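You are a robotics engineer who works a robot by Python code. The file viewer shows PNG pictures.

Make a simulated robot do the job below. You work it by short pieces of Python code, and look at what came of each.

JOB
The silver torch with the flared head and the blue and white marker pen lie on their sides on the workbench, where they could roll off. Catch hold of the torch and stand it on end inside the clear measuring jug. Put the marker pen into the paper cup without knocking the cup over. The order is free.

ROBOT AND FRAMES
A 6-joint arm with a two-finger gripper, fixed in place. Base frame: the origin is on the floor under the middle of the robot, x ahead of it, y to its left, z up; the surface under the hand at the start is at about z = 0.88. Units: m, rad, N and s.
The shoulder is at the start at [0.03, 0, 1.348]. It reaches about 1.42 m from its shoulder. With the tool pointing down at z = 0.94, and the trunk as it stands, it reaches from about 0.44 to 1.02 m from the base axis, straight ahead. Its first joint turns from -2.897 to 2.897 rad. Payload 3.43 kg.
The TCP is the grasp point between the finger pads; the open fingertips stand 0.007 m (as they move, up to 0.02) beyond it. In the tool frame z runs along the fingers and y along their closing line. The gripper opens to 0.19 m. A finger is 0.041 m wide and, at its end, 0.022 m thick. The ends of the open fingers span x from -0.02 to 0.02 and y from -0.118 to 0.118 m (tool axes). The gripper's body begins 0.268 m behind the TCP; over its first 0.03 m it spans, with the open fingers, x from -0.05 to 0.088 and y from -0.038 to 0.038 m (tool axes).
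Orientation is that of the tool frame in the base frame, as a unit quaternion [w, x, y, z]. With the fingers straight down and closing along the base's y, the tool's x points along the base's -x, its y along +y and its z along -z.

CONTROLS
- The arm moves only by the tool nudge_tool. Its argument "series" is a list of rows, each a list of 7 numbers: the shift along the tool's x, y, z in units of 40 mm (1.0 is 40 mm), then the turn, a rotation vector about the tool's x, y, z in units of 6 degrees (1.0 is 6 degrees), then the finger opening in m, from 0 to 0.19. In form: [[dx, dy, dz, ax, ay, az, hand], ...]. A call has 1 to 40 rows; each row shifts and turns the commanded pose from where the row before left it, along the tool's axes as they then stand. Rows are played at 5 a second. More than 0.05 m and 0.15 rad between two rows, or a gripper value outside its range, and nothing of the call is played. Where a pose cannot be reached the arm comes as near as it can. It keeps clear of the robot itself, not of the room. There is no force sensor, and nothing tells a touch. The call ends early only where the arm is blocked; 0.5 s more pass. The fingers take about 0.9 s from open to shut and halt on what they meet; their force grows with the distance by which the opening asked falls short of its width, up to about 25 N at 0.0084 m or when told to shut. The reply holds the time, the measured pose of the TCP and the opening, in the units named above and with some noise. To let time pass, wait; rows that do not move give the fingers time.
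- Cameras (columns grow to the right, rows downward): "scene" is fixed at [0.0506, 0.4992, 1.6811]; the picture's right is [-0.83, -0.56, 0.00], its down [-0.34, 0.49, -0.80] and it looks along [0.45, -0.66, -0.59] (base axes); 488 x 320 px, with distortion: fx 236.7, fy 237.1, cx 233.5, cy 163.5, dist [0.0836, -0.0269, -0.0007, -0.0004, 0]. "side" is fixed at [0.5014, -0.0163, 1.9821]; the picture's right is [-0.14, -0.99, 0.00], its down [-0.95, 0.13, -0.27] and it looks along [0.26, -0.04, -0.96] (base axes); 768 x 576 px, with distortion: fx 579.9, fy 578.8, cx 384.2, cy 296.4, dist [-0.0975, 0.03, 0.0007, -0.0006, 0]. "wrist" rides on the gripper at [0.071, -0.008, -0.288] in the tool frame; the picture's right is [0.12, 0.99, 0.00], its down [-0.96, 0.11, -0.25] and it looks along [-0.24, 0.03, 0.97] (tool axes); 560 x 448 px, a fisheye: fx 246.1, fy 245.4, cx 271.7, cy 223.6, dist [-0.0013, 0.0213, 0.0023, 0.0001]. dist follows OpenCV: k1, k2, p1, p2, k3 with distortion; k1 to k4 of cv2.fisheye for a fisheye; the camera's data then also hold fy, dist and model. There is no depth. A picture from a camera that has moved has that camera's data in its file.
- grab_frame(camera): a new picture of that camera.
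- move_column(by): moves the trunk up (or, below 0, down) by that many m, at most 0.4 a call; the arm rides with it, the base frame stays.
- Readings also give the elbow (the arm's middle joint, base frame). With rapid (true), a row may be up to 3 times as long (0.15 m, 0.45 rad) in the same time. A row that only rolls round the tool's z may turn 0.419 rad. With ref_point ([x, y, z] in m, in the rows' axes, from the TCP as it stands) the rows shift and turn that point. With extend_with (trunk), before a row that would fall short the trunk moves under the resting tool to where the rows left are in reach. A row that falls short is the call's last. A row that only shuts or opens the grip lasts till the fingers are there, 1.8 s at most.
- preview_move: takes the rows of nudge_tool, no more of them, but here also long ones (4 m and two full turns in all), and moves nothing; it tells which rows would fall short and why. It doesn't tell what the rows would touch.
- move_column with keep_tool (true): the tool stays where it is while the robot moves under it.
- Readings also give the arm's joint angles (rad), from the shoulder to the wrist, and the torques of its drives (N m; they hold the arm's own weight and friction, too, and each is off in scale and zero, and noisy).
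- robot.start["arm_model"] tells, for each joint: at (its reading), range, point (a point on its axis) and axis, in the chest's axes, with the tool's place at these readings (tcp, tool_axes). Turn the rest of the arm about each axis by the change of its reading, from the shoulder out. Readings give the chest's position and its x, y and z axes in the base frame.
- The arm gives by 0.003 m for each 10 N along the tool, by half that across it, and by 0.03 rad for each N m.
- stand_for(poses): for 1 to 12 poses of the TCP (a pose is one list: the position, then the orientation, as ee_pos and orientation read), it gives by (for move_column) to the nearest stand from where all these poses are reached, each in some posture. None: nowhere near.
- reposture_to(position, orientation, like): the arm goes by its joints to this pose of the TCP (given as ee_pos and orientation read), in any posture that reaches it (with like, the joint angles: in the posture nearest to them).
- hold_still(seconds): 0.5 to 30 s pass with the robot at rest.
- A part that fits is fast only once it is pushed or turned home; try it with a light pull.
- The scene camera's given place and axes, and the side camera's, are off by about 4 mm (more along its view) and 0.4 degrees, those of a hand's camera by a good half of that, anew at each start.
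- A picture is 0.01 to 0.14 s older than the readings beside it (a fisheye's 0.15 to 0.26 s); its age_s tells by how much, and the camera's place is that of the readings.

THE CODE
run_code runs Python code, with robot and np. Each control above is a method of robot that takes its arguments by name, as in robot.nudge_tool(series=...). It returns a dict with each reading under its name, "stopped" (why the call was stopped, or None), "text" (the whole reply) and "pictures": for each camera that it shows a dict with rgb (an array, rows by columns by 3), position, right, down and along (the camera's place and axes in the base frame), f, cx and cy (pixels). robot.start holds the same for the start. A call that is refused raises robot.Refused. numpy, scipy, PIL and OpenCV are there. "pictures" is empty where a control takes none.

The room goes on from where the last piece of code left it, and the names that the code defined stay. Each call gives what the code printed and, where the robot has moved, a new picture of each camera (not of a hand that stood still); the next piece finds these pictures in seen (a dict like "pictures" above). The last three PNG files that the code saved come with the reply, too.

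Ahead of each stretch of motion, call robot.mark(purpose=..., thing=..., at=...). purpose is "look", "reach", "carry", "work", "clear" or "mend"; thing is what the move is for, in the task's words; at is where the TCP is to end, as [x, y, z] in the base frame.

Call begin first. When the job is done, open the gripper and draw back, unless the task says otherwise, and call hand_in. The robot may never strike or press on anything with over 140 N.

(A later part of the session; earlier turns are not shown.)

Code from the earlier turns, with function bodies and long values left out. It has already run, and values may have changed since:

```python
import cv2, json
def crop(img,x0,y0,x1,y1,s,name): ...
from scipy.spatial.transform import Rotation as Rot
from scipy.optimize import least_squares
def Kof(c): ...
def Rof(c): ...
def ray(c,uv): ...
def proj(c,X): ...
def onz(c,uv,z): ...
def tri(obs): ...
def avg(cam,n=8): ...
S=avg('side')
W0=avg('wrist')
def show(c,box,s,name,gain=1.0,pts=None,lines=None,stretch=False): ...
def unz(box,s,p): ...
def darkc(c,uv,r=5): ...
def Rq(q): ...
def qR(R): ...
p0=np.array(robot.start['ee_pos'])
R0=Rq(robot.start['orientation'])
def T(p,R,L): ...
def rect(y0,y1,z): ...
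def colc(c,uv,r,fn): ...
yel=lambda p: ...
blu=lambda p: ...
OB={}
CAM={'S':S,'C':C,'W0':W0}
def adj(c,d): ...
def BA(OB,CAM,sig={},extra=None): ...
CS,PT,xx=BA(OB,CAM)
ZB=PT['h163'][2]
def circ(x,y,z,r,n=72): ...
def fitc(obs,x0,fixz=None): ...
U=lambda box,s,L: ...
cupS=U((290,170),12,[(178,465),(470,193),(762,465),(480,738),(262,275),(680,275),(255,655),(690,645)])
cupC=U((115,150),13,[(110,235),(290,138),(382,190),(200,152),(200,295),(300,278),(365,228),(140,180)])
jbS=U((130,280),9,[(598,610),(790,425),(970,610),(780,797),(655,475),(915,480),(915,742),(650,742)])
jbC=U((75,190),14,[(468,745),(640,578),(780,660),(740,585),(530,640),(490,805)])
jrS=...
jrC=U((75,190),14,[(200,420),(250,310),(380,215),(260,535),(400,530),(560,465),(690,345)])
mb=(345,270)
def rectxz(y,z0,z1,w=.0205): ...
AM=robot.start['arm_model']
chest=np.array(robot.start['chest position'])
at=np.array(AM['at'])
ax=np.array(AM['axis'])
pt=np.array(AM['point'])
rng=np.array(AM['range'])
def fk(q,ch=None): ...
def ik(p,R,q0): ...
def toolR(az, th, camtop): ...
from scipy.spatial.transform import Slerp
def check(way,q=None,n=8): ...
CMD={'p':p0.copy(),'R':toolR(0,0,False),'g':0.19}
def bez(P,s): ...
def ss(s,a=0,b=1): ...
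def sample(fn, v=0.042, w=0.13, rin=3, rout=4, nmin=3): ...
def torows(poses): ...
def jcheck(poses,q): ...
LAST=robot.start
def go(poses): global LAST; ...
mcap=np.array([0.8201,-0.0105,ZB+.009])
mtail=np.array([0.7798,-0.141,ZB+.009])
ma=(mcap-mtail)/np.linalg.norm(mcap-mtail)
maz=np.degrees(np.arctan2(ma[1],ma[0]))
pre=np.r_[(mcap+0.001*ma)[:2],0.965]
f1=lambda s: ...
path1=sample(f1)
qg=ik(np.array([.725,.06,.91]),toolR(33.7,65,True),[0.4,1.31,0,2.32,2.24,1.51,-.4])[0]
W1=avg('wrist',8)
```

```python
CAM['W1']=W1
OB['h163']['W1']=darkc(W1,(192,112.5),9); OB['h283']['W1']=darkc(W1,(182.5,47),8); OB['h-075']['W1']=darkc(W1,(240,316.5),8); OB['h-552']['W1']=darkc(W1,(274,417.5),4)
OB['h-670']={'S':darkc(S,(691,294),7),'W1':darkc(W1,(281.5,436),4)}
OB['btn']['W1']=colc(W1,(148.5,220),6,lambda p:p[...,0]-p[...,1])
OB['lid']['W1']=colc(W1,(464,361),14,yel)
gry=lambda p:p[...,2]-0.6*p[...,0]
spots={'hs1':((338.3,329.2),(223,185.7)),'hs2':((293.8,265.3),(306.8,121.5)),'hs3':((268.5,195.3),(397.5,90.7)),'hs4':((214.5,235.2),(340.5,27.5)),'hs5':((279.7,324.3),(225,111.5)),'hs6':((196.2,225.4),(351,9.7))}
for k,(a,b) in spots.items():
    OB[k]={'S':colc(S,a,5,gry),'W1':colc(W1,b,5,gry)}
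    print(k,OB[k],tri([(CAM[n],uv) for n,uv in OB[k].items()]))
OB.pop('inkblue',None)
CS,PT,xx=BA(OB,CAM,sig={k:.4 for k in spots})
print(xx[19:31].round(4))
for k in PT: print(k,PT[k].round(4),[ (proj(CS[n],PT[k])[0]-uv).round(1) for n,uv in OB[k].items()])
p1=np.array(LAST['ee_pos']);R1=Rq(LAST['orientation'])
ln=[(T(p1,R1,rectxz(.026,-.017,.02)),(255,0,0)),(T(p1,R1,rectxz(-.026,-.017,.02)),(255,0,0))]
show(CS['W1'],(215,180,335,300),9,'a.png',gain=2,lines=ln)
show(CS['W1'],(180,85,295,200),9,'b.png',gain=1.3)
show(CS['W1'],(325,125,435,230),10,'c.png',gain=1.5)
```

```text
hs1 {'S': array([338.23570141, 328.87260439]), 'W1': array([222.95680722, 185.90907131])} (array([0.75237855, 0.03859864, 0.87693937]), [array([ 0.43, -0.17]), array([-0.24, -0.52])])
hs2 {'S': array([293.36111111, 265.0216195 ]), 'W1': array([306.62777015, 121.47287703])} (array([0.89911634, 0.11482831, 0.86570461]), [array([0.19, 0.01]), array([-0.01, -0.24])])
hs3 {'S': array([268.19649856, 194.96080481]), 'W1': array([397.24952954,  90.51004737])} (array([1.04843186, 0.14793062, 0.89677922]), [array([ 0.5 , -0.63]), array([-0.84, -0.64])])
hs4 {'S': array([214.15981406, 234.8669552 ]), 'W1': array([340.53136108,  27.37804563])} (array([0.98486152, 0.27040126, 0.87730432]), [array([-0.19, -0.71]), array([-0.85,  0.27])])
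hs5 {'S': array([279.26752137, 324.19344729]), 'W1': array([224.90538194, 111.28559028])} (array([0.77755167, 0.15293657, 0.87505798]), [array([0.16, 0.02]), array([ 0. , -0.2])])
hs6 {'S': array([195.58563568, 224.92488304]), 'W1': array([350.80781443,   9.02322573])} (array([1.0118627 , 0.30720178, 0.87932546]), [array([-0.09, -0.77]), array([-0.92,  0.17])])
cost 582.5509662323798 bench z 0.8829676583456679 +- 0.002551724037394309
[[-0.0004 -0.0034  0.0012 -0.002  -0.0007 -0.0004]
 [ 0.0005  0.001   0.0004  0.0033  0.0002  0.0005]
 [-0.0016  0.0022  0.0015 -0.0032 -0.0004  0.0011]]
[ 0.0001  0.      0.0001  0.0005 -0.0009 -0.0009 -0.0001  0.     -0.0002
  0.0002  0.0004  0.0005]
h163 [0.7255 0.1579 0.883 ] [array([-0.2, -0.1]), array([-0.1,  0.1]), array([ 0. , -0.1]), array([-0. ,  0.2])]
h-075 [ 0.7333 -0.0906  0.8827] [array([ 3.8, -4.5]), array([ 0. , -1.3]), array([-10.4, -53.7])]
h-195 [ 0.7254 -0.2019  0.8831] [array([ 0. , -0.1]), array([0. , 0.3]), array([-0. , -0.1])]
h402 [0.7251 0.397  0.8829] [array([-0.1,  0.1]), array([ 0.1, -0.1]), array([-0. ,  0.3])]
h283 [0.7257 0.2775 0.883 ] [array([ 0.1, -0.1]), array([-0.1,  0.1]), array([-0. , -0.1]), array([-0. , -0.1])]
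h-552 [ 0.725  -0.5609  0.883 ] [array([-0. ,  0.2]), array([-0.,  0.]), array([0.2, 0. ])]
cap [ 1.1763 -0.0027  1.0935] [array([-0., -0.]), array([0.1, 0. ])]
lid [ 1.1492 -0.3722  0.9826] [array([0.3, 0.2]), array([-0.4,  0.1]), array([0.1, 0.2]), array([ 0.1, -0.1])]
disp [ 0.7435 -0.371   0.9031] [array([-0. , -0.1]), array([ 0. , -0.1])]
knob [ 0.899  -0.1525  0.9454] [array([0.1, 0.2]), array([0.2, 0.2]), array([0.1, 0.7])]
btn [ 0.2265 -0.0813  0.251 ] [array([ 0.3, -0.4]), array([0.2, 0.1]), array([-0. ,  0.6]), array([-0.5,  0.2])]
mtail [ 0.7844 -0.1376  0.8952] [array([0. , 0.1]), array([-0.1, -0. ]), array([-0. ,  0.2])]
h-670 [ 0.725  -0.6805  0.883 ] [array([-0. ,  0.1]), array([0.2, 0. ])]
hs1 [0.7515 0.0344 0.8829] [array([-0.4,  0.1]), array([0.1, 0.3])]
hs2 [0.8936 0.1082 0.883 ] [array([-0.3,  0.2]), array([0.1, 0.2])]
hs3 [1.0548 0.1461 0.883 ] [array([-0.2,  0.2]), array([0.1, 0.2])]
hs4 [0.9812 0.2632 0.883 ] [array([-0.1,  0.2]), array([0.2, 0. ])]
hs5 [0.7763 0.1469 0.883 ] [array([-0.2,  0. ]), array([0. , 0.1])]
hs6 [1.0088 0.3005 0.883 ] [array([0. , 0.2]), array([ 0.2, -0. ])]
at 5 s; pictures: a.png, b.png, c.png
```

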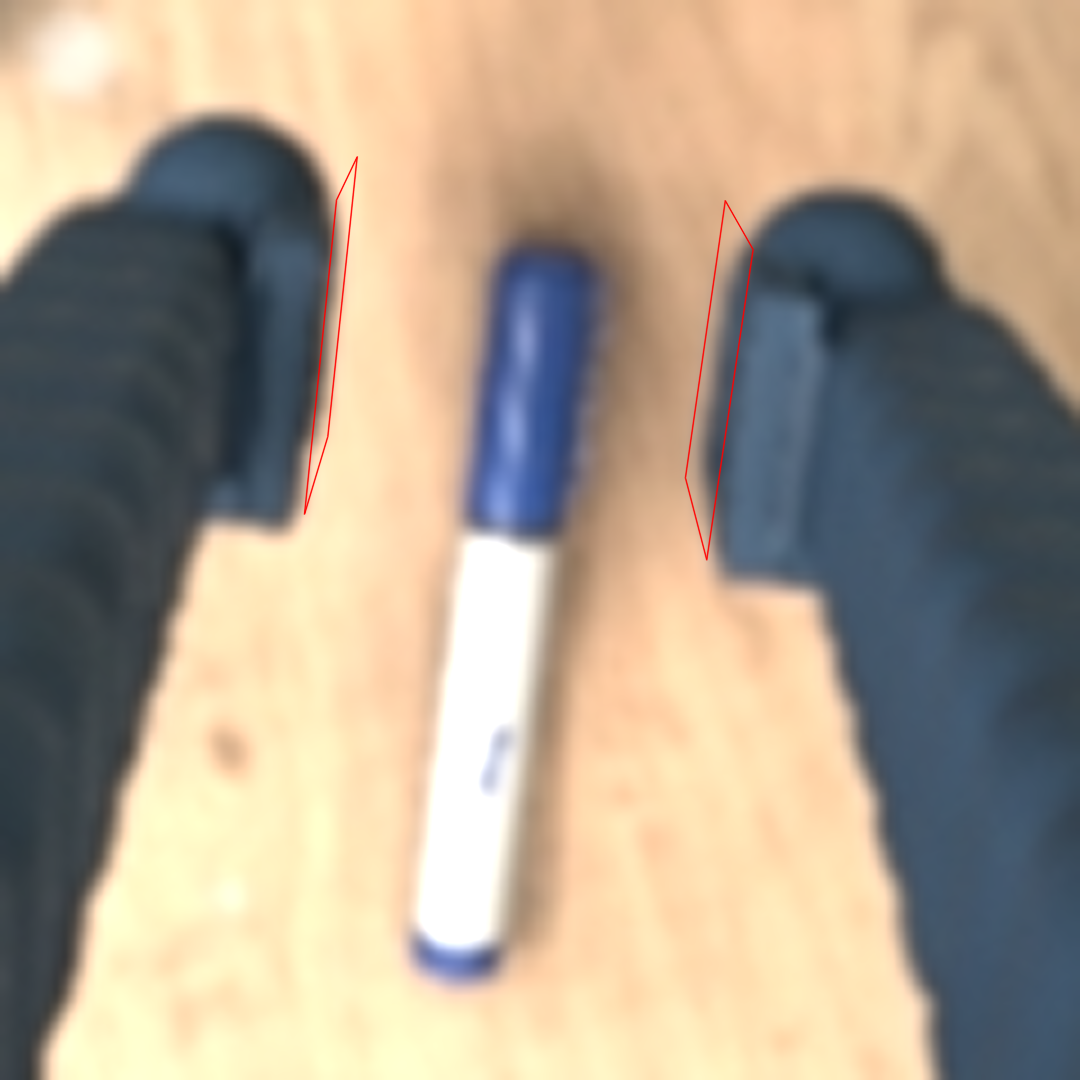

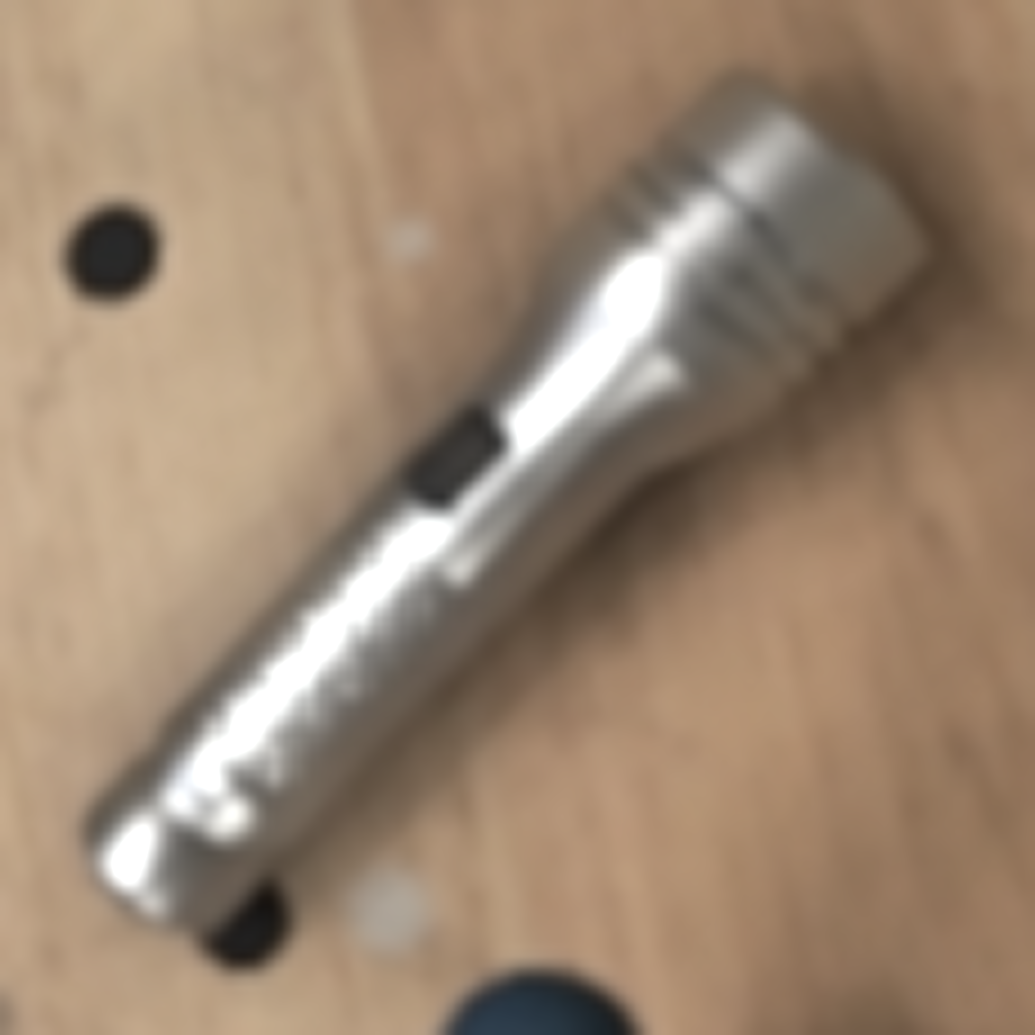

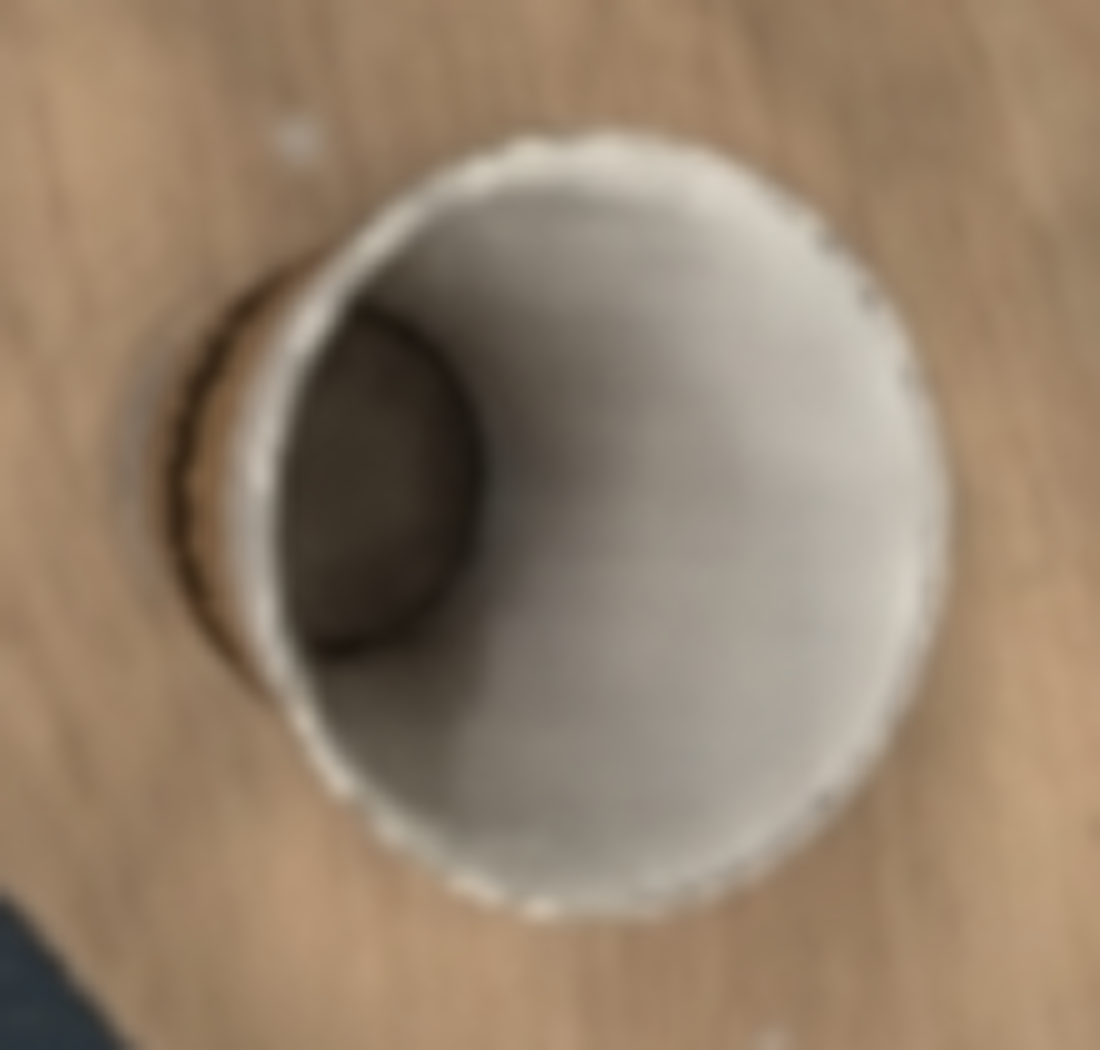

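```python
OB['h-195']['W1']=OB['h-075'].pop('W1')
# finger symmetry: pad rear corners mirror each other about the tool's y=0
fb=(215,180)
sym=[(unz(fb,9,(292,530)),unz(fb,9,(722,580))),(unz(fb,9,(228,112)),unz(fb,9,(842,186))),(darkc(W1,(162,409),24),darkc(W1,(401.5,419),24))]
def symres(cs):
    c=cs['W1']; out=[]
    o=R1.T@(c['position']-p1)
    for (a,b),z in zip(sym,[-.017,.008,-.245]):
        P=[]
        for uv in (a,b):
            d=R1.T@ray(c,uv); P.append(o+d*(z-o[2])/d[2])
        out.append(P)
    return np.array(out)
print(symres(CS).round(4))
ex=lambda cs:(lambda P:(P[:2,0,1]+P[:2,1,1])/2/.0006)(symres(cs))
CS,PT,xx=BA(OB,CAM,sig={k:.4 for k in spots},extra=ex)
print(symres(CS).round(4))
for k in PT: print(k,PT[k].round(4),max(np.abs(proj(CS[n],PT[k])[0]-uv).max() for n,uv in OB[k].items()).round(2))
S2,C2,Wb=CS['S'],CS['C'],CS['W1']; ZB=xx[18]
cupW=U((325,125),10,[(948,520),(610,132),(590,918),(820,215),(835,810),(400,205),(345,800),(245,520),(900,345),(450,878)])
print('cup rim',fitc([(S2,cupS),(C2,cupC),(Wb,cupW)],[.95,.02,1.0,.04]))
flW=U((325,125),10,[(487,480),(365,305),(440,360),(430,615),(335,660)]); flS=U((290,170),12,[(520,565),(365,675),(660,630),(430,590),(600,578)])
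print('cup floor',fitc([(S2,flS),(Wb,flW)],[.95,.02,.89,.03]))
for z in [.884,.888,.892,.896]: print(z,fitc([(S2,flS),(Wb,flW)],[.95,.02,.89,.03],z))
print('jug ring',fitc([(S2,jbS),(C2,jbC)],[.74,.28,ZB,.04]),'rim',fitc([(S2,jrS),(C2,jrC)],[.74,.28,1.02,.055]))
for nm,p in [('cap',(548,250)),('tail',(456,968)),('j',(514,530)),('cL',(485,380)),('cR',(585,390)),('wL',(438,750)),('wR',(523,760))]:
    print(nm,onz(Wb,unz(fb,9,p),ZB+.009).round(4))
for nm,p in [('cap',(142,228)),('tail',(970,360)),('j',(440,273))]: print('S',nm,onz(S2,unz(mb,12,p),ZB+.009).round(4))
```

```text
[[[-0.0229 -0.0273 -0.017 ]
  [-0.0231  0.0284 -0.017 ]]

 [[ 0.0264 -0.0433  0.008 ]
  [ 0.0263  0.0402  0.008 ]]

 [[-0.0102 -0.0364 -0.245 ]
  [-0.0094  0.0472 -0.245 ]]]
cost 9.911303643655733 bench z 0.8816832492977794 +- 0.0024910974043947627
[[-0.002  -0.0014  0.0012 -0.0029 -0.0017 -0.0009]
 [ 0.0005  0.0011 -0.0005  0.0051  0.0005  0.0001]
 [-0.0008  0.0029  0.0012 -0.0018 -0.0011  0.0008]]
[[[-0.0231 -0.0268 -0.017 ]
  [-0.0233  0.029  -0.017 ]]

 [[ 0.0263 -0.0428  0.008 ]
  [ 0.0262  0.0408  0.008 ]]

 [[-0.0114 -0.0358 -0.245 ]
  [-0.0104  0.0484 -0.245 ]]]
h163 [0.7253 0.1587 0.8816] 0.09
h-075 [ 0.7251 -0.0813  0.8817] 0.05
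h-195 [ 0.7251 -0.2011  0.8817] 0.17
h402 [0.725  0.3983 0.8816] 0.34
h283 [0.7255 0.2787 0.8817] 0.12
h-552 [ 0.725  -0.5612  0.8818] 0.11
cap [ 1.1778 -0.0019  1.0911] 0.16
lid [ 1.1494 -0.372   0.9819] 0.47
disp [ 0.7433 -0.3707  0.9016] 0.13
knob [ 0.8994 -0.1518  0.9433] 0.59
btn [ 0.2257 -0.0805  0.2483] 0.34
mtail [ 0.7845 -0.1369  0.8929] 0.16
h-670 [ 0.7249 -0.6809  0.8817] 0.02
hs1 [0.7514 0.0346 0.8817] 0.06
hs2 [0.8941 0.1086 0.8817] 0.03
hs3 [1.0558 0.1467 0.8817] 0.1
hs4 [0.9821 0.2643 0.8817] 0.05
hs5 [0.7764 0.1475 0.8817] 0.04
hs6 [1.0098 0.3017 0.8817] 0.04
cup rim (array([0.9585, 0.0201, 0.9896, 0.0464]), np.float64(0.0032))
cup floor (array([0.9563, 0.0205, 0.8903, 0.0279]), np.float64(0.0004))
0.884 (array([0.9584, 0.0203, 0.89  , 0.0285]), np.float64(0.0007))
0.888 (array([0.9571, 0.0205, 0.89  , 0.0281]), np.float64(0.0005))
0.892 (array([0.9558, 0.0206, 0.89  , 0.0278]), np.float64(0.0004))
0.896 (array([0.9545, 0.0208, 0.89  , 0.0274]), np.float64(0.0006))
jug ring (array([0.747 , 0.2731, 0.8816, 0.0404]), np.float64(0.0021)) rim (array([0.748 , 0.2731, 1.026 , 0.0584]), np.float64(0.004))
cap [ 0.8247 -0.0114  0.8907]
tail [ 0.7842 -0.1415  0.8907]
j [ 0.8103 -0.0587  0.8907]
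cL [ 0.8103 -0.0316  0.8907]
cR [ 0.8266 -0.0363  0.8907]
wL [ 0.7895 -0.097   0.8907]
wR [ 0.8041 -0.1016  0.8907]
S cap [ 0.825  -0.0107  0.8907]
S tail [ 0.7843 -0.1415  0.8907]
S j [ 0.8107 -0.058   0.8907]
at 5 s; pictures: none, as the robot has not moved
```

```python
mcap=np.array([0.8248,-0.0111,ZB+.0085]); mtail=np.array([0.7843,-0.1415,ZB+.008]); ma=(mcap-mtail)/np.linalg.norm(mcap-mtail); maz=np.degrees(np.arctan2(ma[1],ma[0]))
pg=np.r_[(mcap+0.001*ma)[:2],0.9022]; Rg=toolR(maz,0,True); pa=CMD['p'].copy()
f=lambda s:(bez([pa,[pg[0],pg[1],0.94],pg],s),Rg,0.052-0.012*s)
path=sample(f,v=0.022,rin=2,rout=4)
path+=[(pg,Rg,0.006)]
robot.mark(purpose='reach',thing='blue and white marker pen',at=[float(a) for a in pg])
r=go(path)
def wcal(c):
    R=Rof(c); return adj(c,np.r_[R@xx[12:15],R@xx[15:18]])
W2=avg('wrist',6); Cn=adj(avg('scene',6),xx[6:12])
show(wcal(W2),(200,180,350,340),7,'a.png',gain=1.8,lines=[([mtail,mcap],(255,0,0))])
show(Cn,(135,150,205,215),14,'b.png',gain=1.7)
```

```text
time_s: 7.2
ee_pos: [0.8233, -0.0121, 0.903]
orientation: [-0.002, 0.805, 0.594, -0.003]
gripper_width: 0.0064
joint angles: [0.014, 0.972, 0.0, 1.511, -0.003, 0.663, 1.859]
joint torques: [3.47, -56.39, 2.34, -9.54, 0.63, 0.05, 0.06]
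elbow: [0.5255, -0.0072, 1.633]
joints allow a turn about the tool's z of: [1.047, -4.887]
trunk travel left (down, up): [-0.325, 0.115]
chest position: [0.0016, -0.0012, 1.3473]
chest axes: [[1.0, -0.0001, -0.0011], [0.0001, 1.0, 0.0], [0.0011, 0.0, 1.0]]
stopped None pos err mm [-1.8 -2.   0.8] rot err deg [-0.02  0.41  0.1 ]
at 7 s; pictures: scene, wrist, side, a.png, b.png
```

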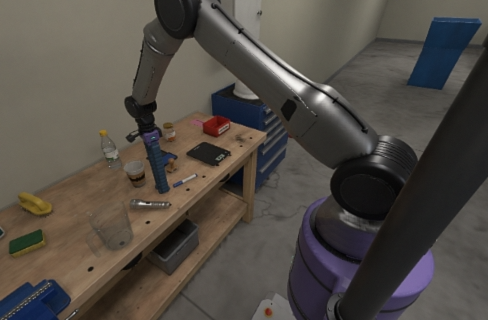

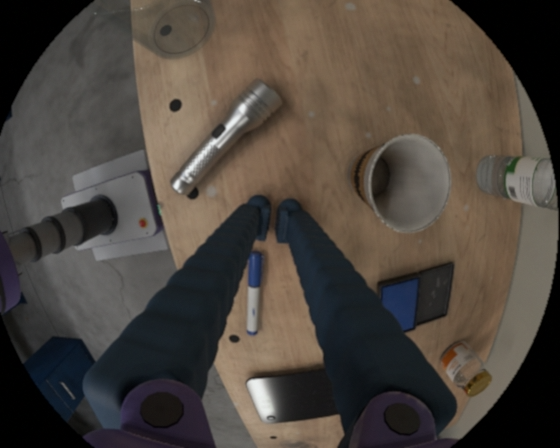

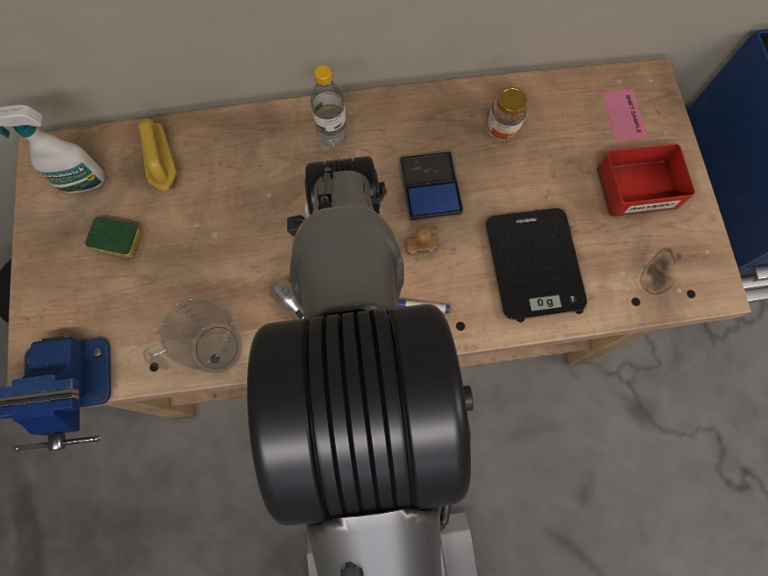

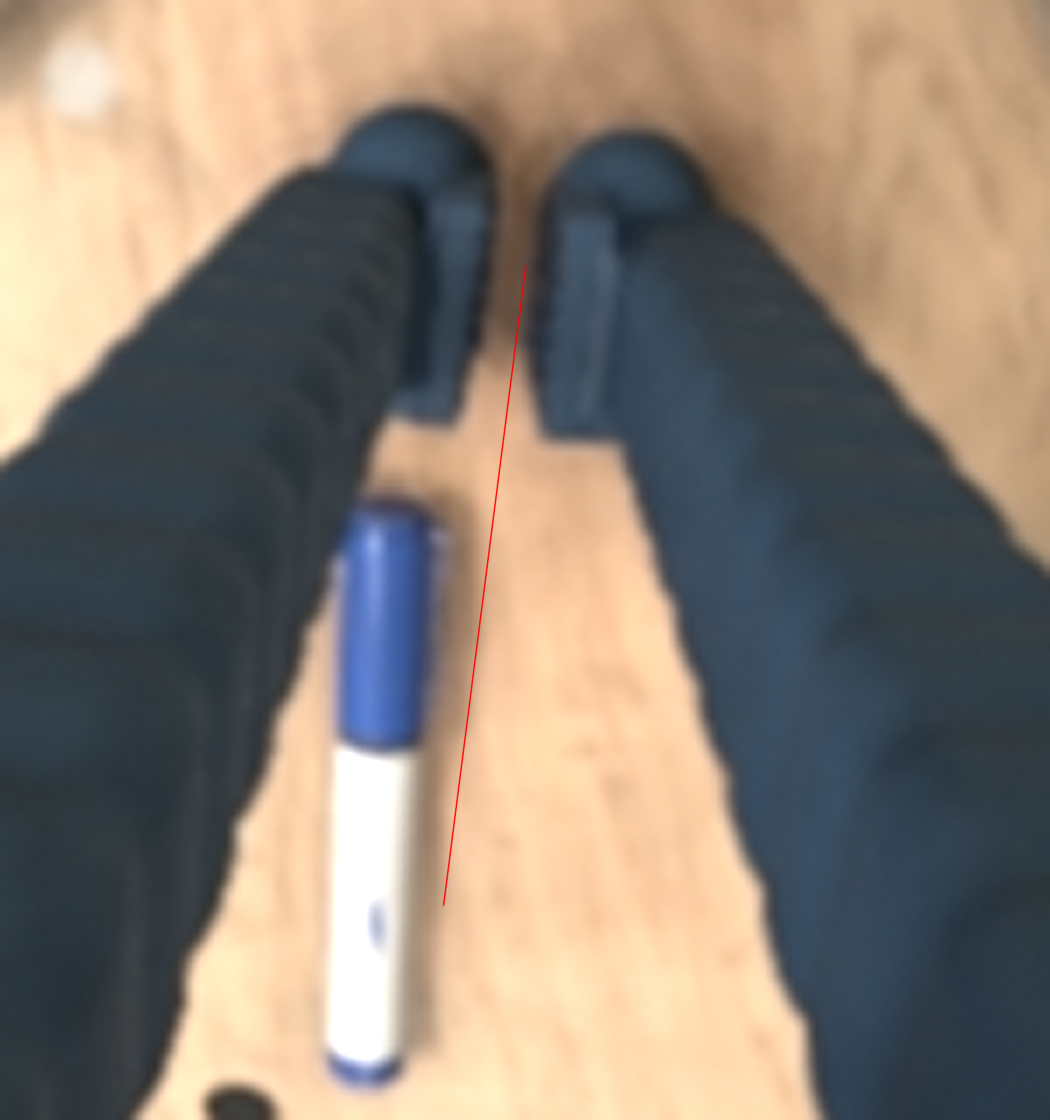

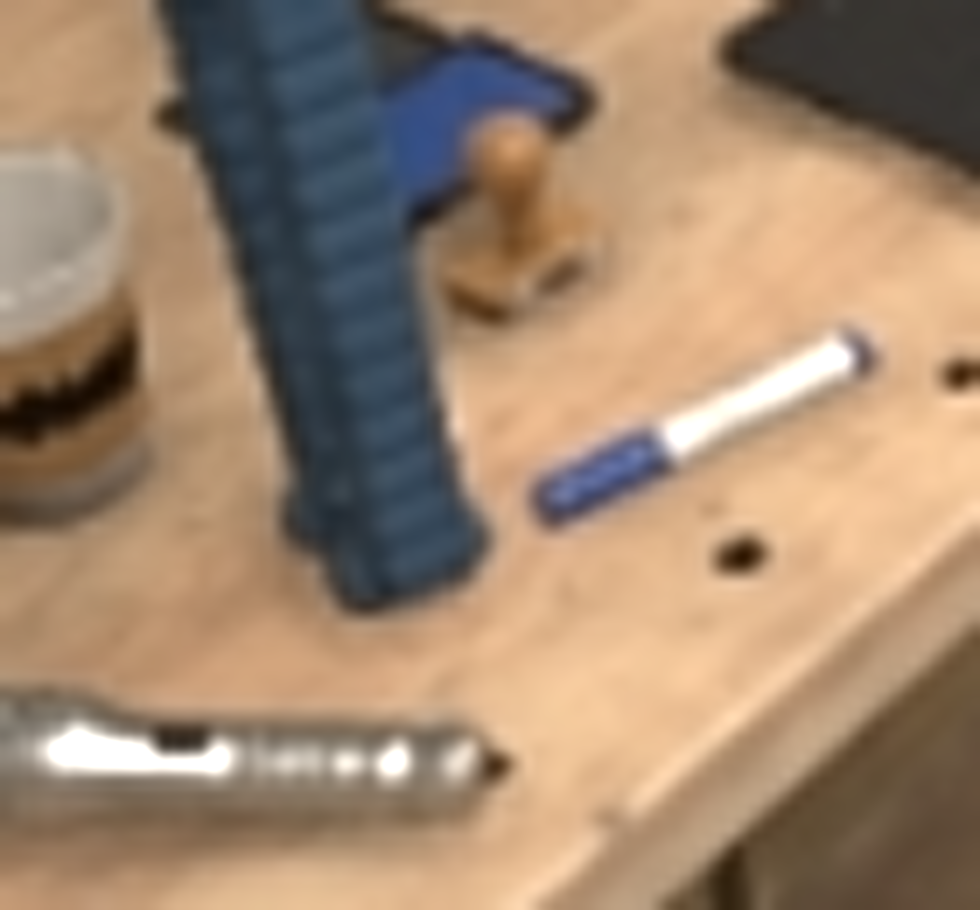

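```python
p2=np.array(LAST['ee_pos']);R2=Rq(LAST['orientation'])
CAM['W2']=W2
OB['h163']['W2']=darkc(W2,(175.5,105),10); OB['h283']['W2']=darkc(W2,(165.5,30),9); OB['h-195']['W2']=darkc(W2,(234.5,338.5),8); OB['h-552']['W2']=darkc(W2,(273,437),4)
for k in ['hs1','hs2','hs3','hs4','hs5']:
    OB[k]['W2']=colc(W2,proj(wcal(W2),PT[k])[0],6,gry)
OB['btn']['W2']=colc(W2,(143,222.5),6,lambda p:p[...,0]-p[...,1])
CS,PT,xx=BA(OB,CAM,sig={k:.4 for k in spots},extra=ex); ZB=xx[18]
print(xx[19:37].reshape(3,6).round(4))
S2,C2=CS['S'],CS['C']; Cn2=dict(C2); Cn2['rgb']=avg('scene',16)['rgb']
show(CS['W0'],(335,195,395,265),16,'a.png',gain=2.0)
show(CS['W2'],(240,188,310,252),16,'b.png',gain=3.0)
def ring(c0,r,R,p):
    t=np.linspace(0,2*np.pi,40); return T(p,R,np.c_[np.full(40,c0[0]),c0[1]+r*np.cos(t),c0[2]+r*np.sin(t)])
show(Cn2,(145,175,180,200),30,'c.png',gain=1.8,lines=[(T(p2,R2,rect(.003,.025,.02)),(255,0,0)),(T(p2,R2,rect(-.003,-.025,.02)),(255,0,0))])
```

```text
cost 13.62763612233791 bench z 0.8802020397113828 +- 0.0023415327592833145
[[-0.0027 -0.001   0.0014 -0.0028 -0.0018 -0.0007]
 [-0.0003  0.0018 -0.0003  0.0056  0.001   0.0004]
 [-0.      0.0024  0.001  -0.0021 -0.0019  0.0006]]
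[[ 0.0001  0.      0.      0.0006 -0.0008 -0.001 ]
 [-0.0006  0.     -0.0009  0.0012  0.0009  0.0007]
 [ 0.0005 -0.0001  0.0007 -0.0007  0.     -0.    ]]
at 7 s; pictures: a.png, b.png, c.png
```

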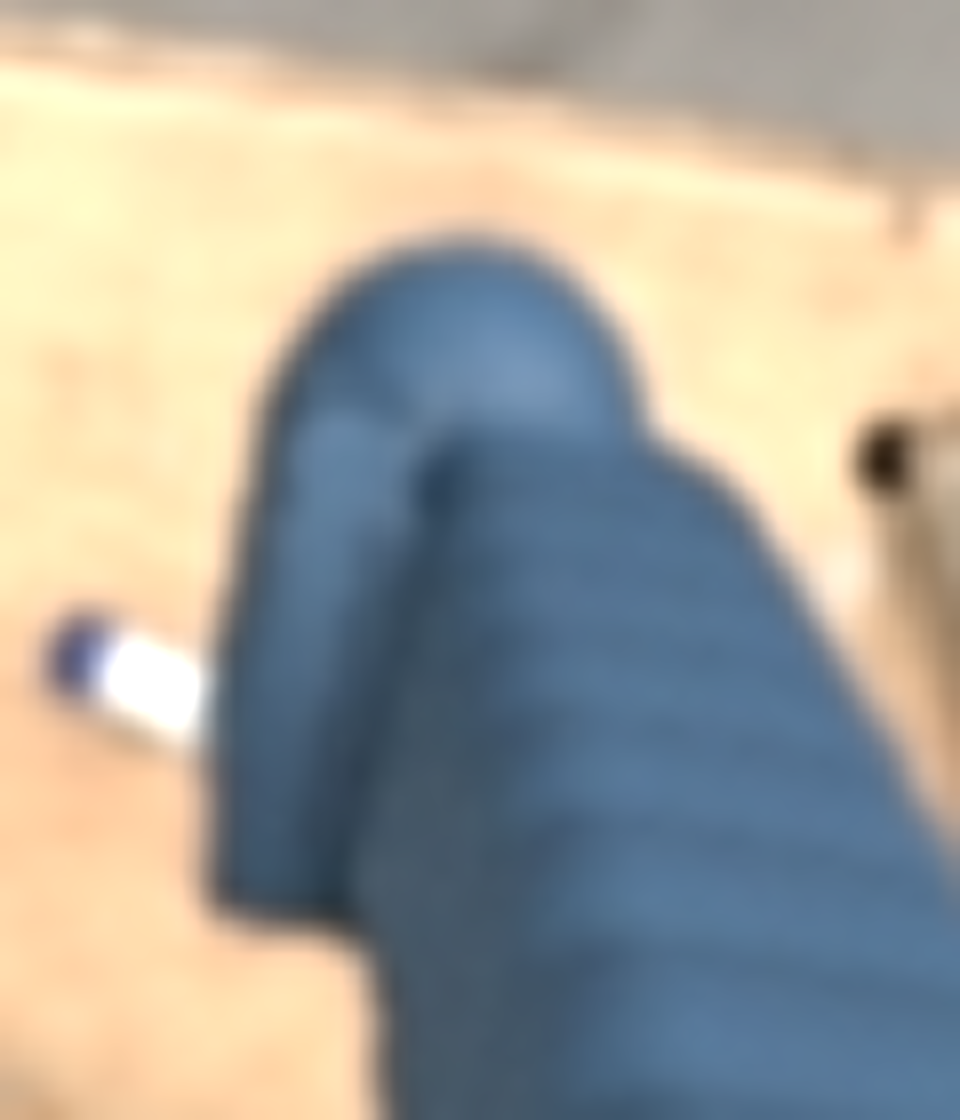

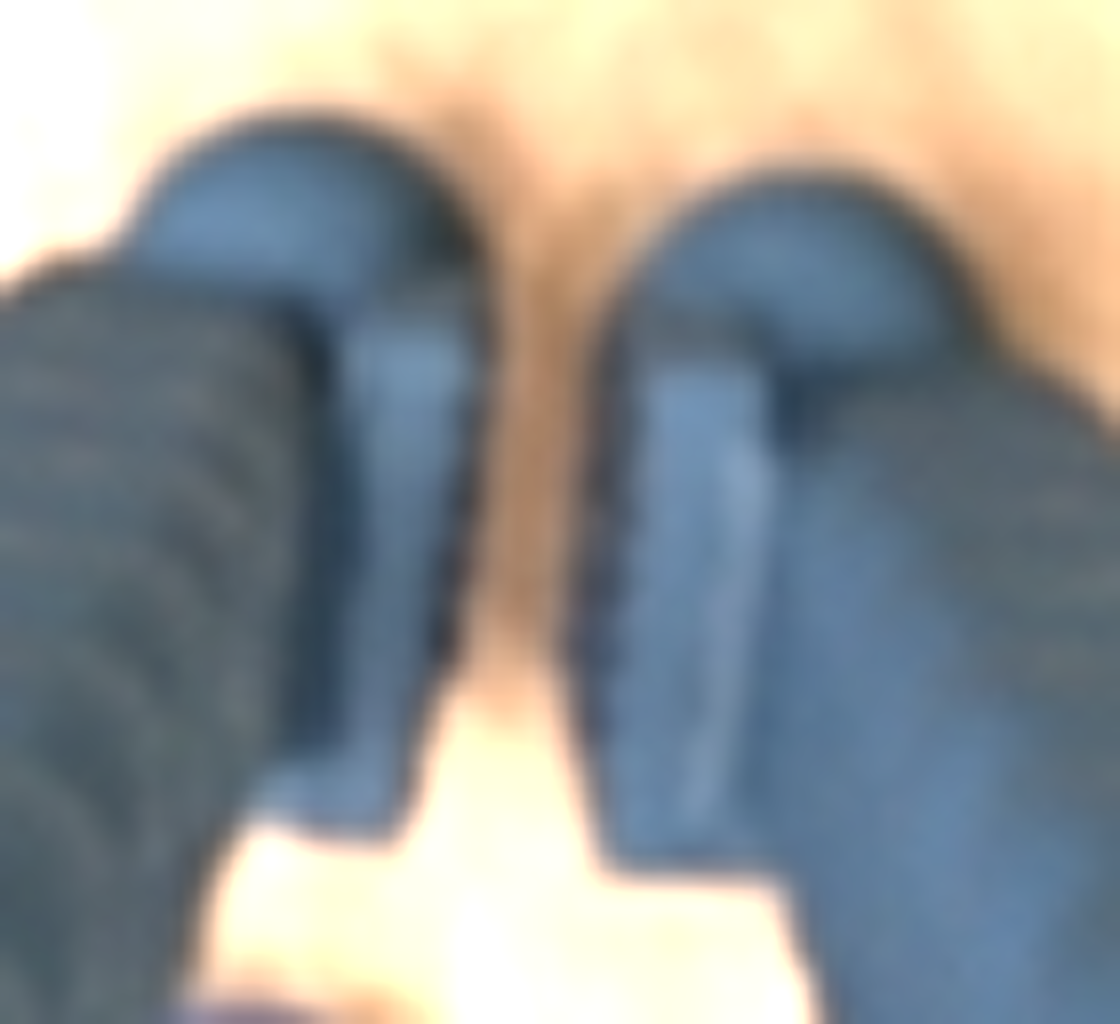

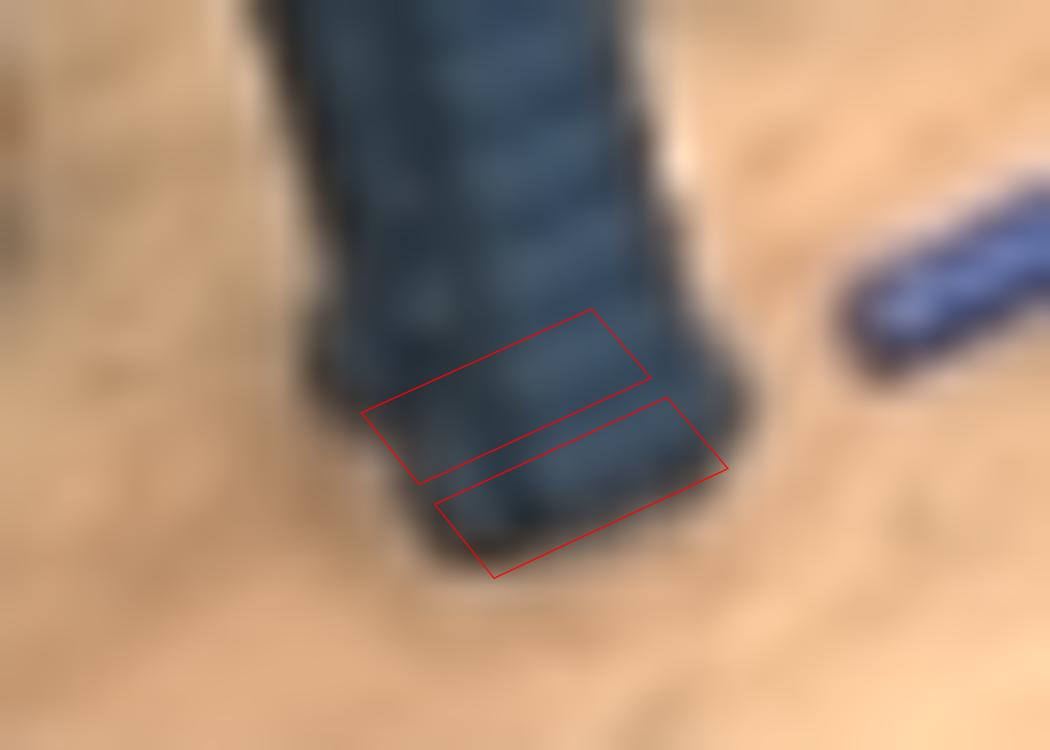

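```python
Wa=CS['W0']
def tl(X): return (R0.T@(X-p0)).round(4)
X,e=tri([(S2,unz((545,255),14,(435,675))),(Wa,unz((335,195),16,(462,420)))]); print('ear',tl(X),e,'r',11.7/246*np.linalg.norm(X-Wa['position']))
X,e=tri([(S2,unz((545,255),14,(810,602))),(Wa,unz((335,195),16,(295,425)))]); print('pad rear corner',tl(X),e)
X,e=tri([(S2,unz((715,230),14,(452,685))),(Wa,unz((40,160),3,(463,125)))]); print('pad rear corner other',tl(X),e)
X,e=tri([(S2,unz((715,230),14,(320,255))),(Wa,unz((40,160),3,(459,221)))]); print('pad rear corner other -x',tl(X),e)
Wc=CS['W2']; b2=(200,180)
for nm,p in [('cap',(392,503)),('tail',(364,1075)),('j',(377,745)),('cL',(338,640)),('cR',(430,645)),('wL',(331,900)),('wR',(409,905))]:
    print(nm,onz(Wc,unz(b2,7,p),ZB+.008).round(4))
Sn=dict(S2); Sn['rgb']=avg('side',8)['rgb']
show(Sn,(390,285,470,335),12,'a.png',gain=1.4)
show(Wc,(230,240,285,345),10,'b.png',gain=1.4)
def caps(c,R,p,yc,zc,r,h):
    pts=[]
    u=np.random.RandomState(0).randn(3000,3);u/=np.linalg.norm(u,axis=1)[:,None]
    P=u*r+np.c_[np.sign(u[:,0])*h,np.full(3000,yc),np.full(3000,zc)]
    Wd=T(p,R,P); q=proj(c,Wd); hidx=cv2.convexHull(q.astype(np.float32),returnPoints=False).ravel()
    return Wd[np.r_[hidx,hidx[0]]]
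show(Cn2,(145,175,180,200),30,'c.png',gain=1.8,lines=[(caps(Cn2,R2,p2,y,.006,.014,.012),(255,0,0)) for y in(-.019,.019)])
```

```text
ear [ 0.0147  0.1089 -0.0099] [array([-0.09, -0.52]), array([ 0.05, -0.49])] r 0.014567941288158356
pad rear corner [ 0.0178  0.0864 -0.0337] [array([-0.15, -0.83]), array([ 0.08, -0.85])]
pad rear corner other [ 0.0198 -0.0871 -0.0374] [array([-0.17, -0.69]), array([ 0.04, -0.76])]
pad rear corner other -x [-0.0169 -0.0871 -0.0377] [array([-0.  ,  0.07]), array([-0.02,  0.07])]
cap [ 0.7932 -0.0525  0.8882]
tail [ 0.7583 -0.1867  0.8882]
j [ 0.7796 -0.1028  0.8882]
cL [ 0.777  -0.0787  0.8882]
cR [ 0.7944 -0.0827  0.8882]
wL [ 0.7621 -0.1382  0.8882]
wR [ 0.778  -0.142   0.8882]
at 7 s; pictures: a.png, b.png, c.png
```

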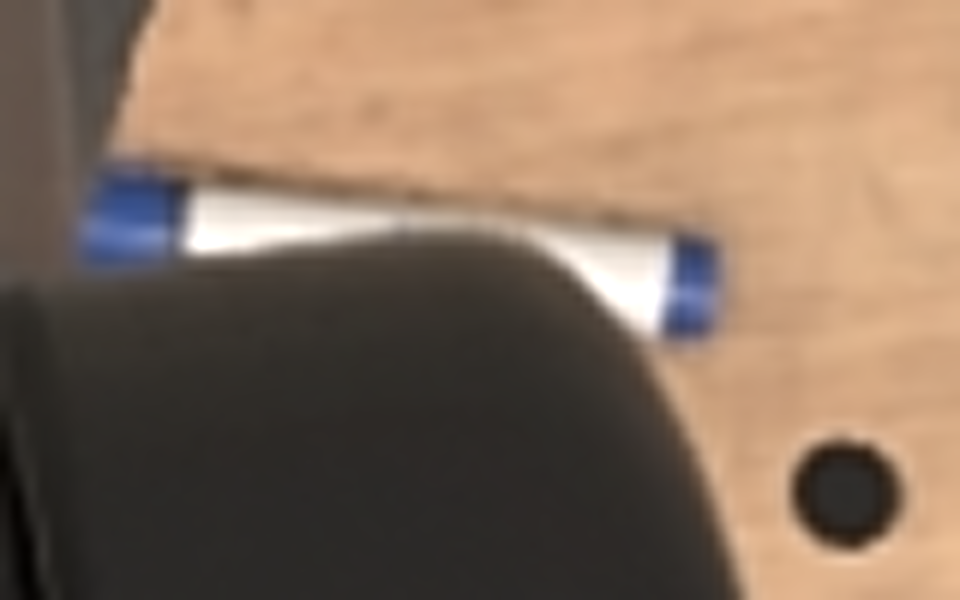

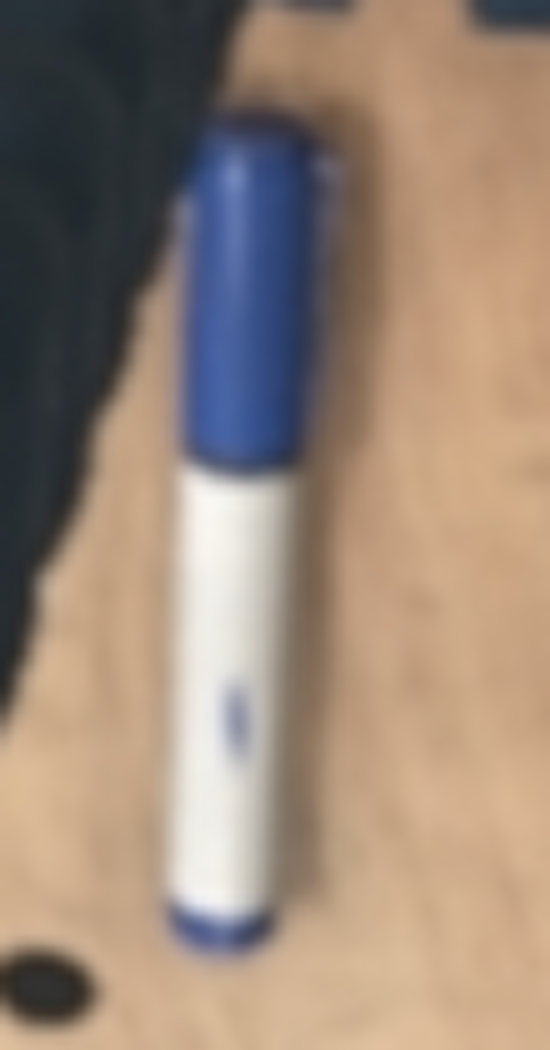

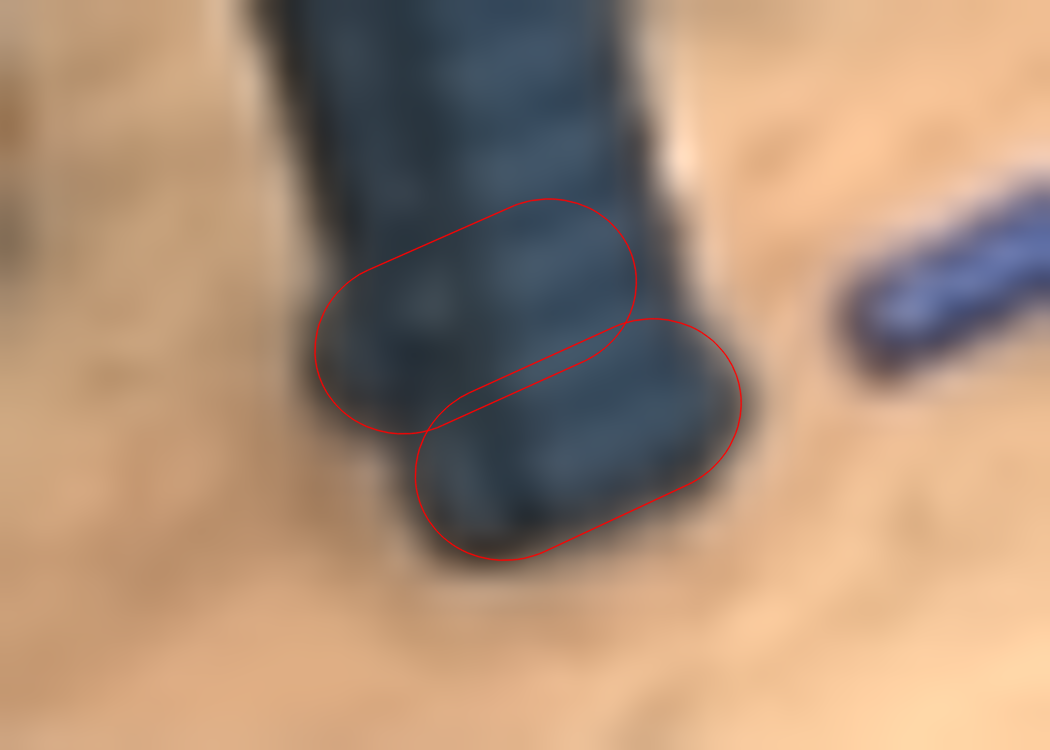

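```python
mcap=np.array([0.7932,-0.0528,ZB+.0085]); mtail=np.array([0.7585,-0.1860,ZB+.008]); ma=(mcap-mtail)/np.linalg.norm(mcap-mtail); maz0=maz; maz=np.degrees(np.arctan2(ma[1],ma[0]))
pg=np.r_[(mcap-0.021*ma)[:2],0.8995]; Rg=toolR(maz,0,True); pa=CMD['p'].copy()
f=lambda s:(bez([pa,pa+[0,0,0.04],[pg[0],pg[1],0.955],pg],s),toolR(maz0+(maz-maz0)*s,0,True),0.046-0.008*ss(s,.6,1))
path=sample(f,v=0.02,rin=2,rout=4); print(len(path),[ (p-pg).round(3) for p,_,_ in path])
robot.mark(purpose='mend',thing='blue and white marker pen',at=[float(a) for a in pg])
r=go(path)
W3=avg('wrist',6); p3=np.array(LAST['ee_pos']);R3=Rq(LAST['orientation'])
show(wcal(W3),(215,180,325,300),9,'a.png',gain=2,lines=[([mtail,mcap],(255,0,0))])
print('TCP by camera',W3['position']-Rof(W3)@(Rof(W0).T@(W0['position']-p0)))
```

```text
9 [array([0.037, 0.062, 0.009]), array([0.033, 0.057, 0.023]), array([0.026, 0.044, 0.034]), array([0.017, 0.029, 0.037]), array([0.008, 0.014, 0.033]), array([0.002, 0.004, 0.021]), array([0.   , 0.001, 0.01 ]), array([0.   , 0.   , 0.003]), array([0., 0., 0.])]
time_s: 9.6
ee_pos: [0.786, -0.0728, 0.9002]
orientation: [0.0, 0.791, 0.611, -0.001]
gripper_width: 0.0387
joint angles: [0.096, 0.934, 0.0, 1.625, -0.003, 0.585, 1.733]
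joint torques: [3.71, -53.27, 2.62, -9.57, 0.48, -0.06, 0.13]
elbow: [0.5122, -0.0463, 1.6522]
joints allow a turn about the tool's z of: [1.222, -4.712]
trunk travel left (down, up): [-0.325, 0.115]
chest position: [0.0016, -0.0012, 1.3473]
chest axes: [[1.0, 0.0, -0.001], [0.0, 1.0, 0.0], [0.001, 0.0, 1.0]]
stopped None pos err mm [-1.9  0.3  0.7] rot err deg [-0.07  0.09 -0.03]
TCP by camera [ 0.78745571 -0.07448537  0.89913318]
at 10 s; pictures: scene, wrist, side, a.png
```

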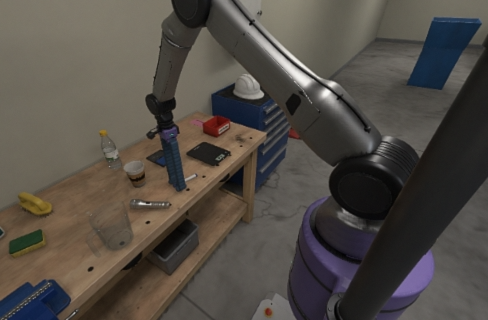

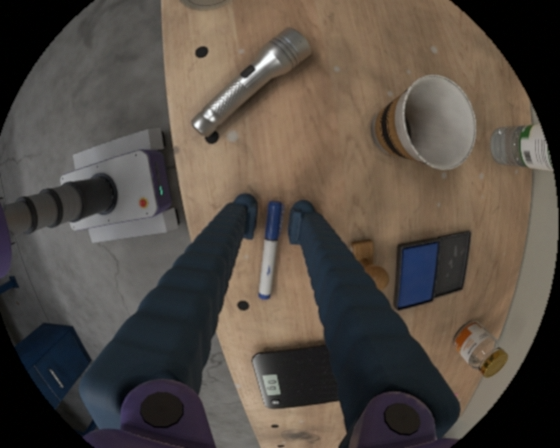

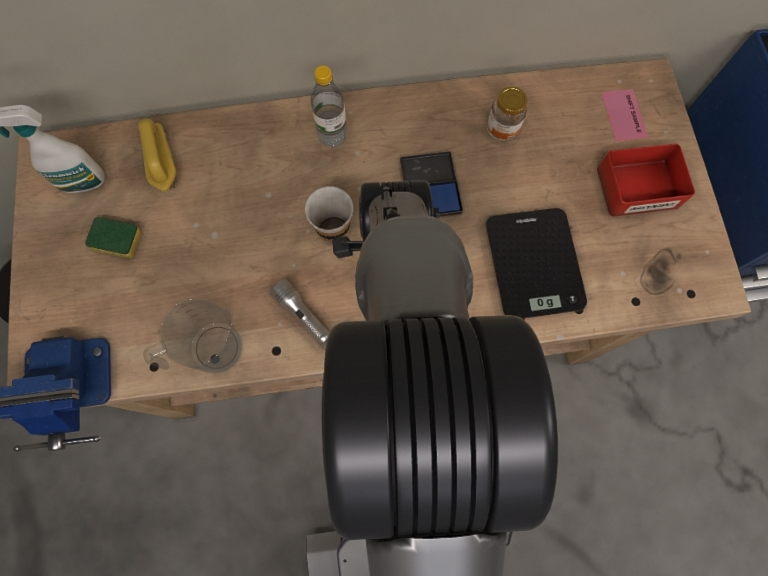

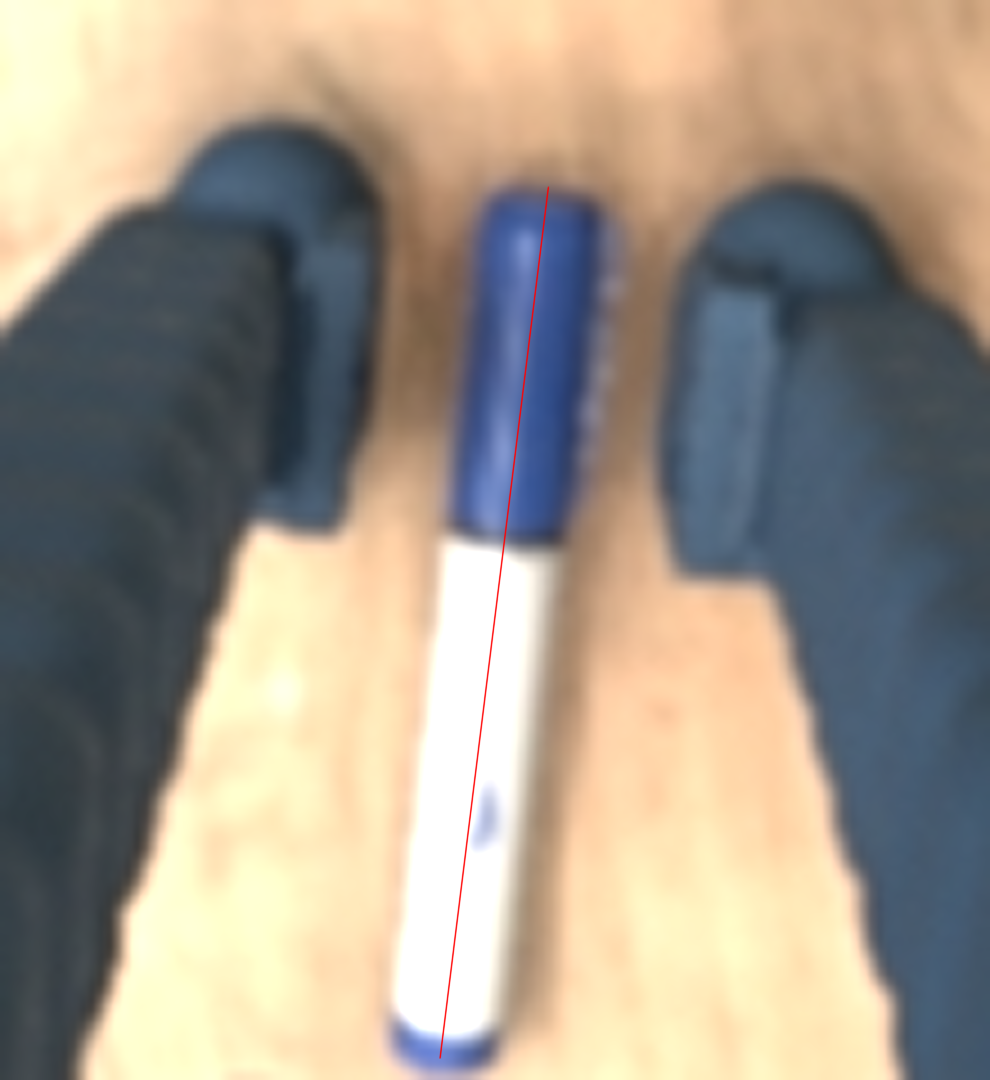

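```python
pg2=pg+Rg[:,1]*0.0012+[0,0,-0.001]
path=[(pg2,Rg,0.029),(pg2,Rg,0.023),(pg2,Rg,0.017),(pg2,Rg,0.010)]
r=go(path)
W4=avg('wrist',6); p4=np.array(LAST['ee_pos']);R4=Rq(LAST['orientation'])
show(wcal(W4),(215,180,325,310),8,'a.png',gain=2,lines=[([mtail,mcap],(255,0,0))])
```

```text
time_s: 11.1
ee_pos: [0.7884, -0.074, 0.9004]
orientation: [0.0, 0.792, 0.611, -0.001]
gripper_width: 0.0199
joint angles: [0.096, 0.935, 0.0, 1.618, -0.003, 0.59, 1.735]
joint torques: [3.53, -52.87, 2.5, -8.65, 0.67, 0.0, 0.07]
elbow: [0.5142, -0.0446, 1.6495]
joints allow a turn about the tool's z of: [1.222, -4.712]
trunk travel left (down, up): [-0.325, 0.115]
chest position: [0.0015, -0.0012, 1.3473]
chest axes: [[1.0, 0.0, -0.001], [0.0, 1.0, 0.0], [0.001, 0.0, 1.0]]
stopped None pos err mm [-0.7 -0.6  1.9] rot err deg [-0.07  0.09 -0.1 ]
at 11 s; pictures: scene, wrist, side, a.png
```

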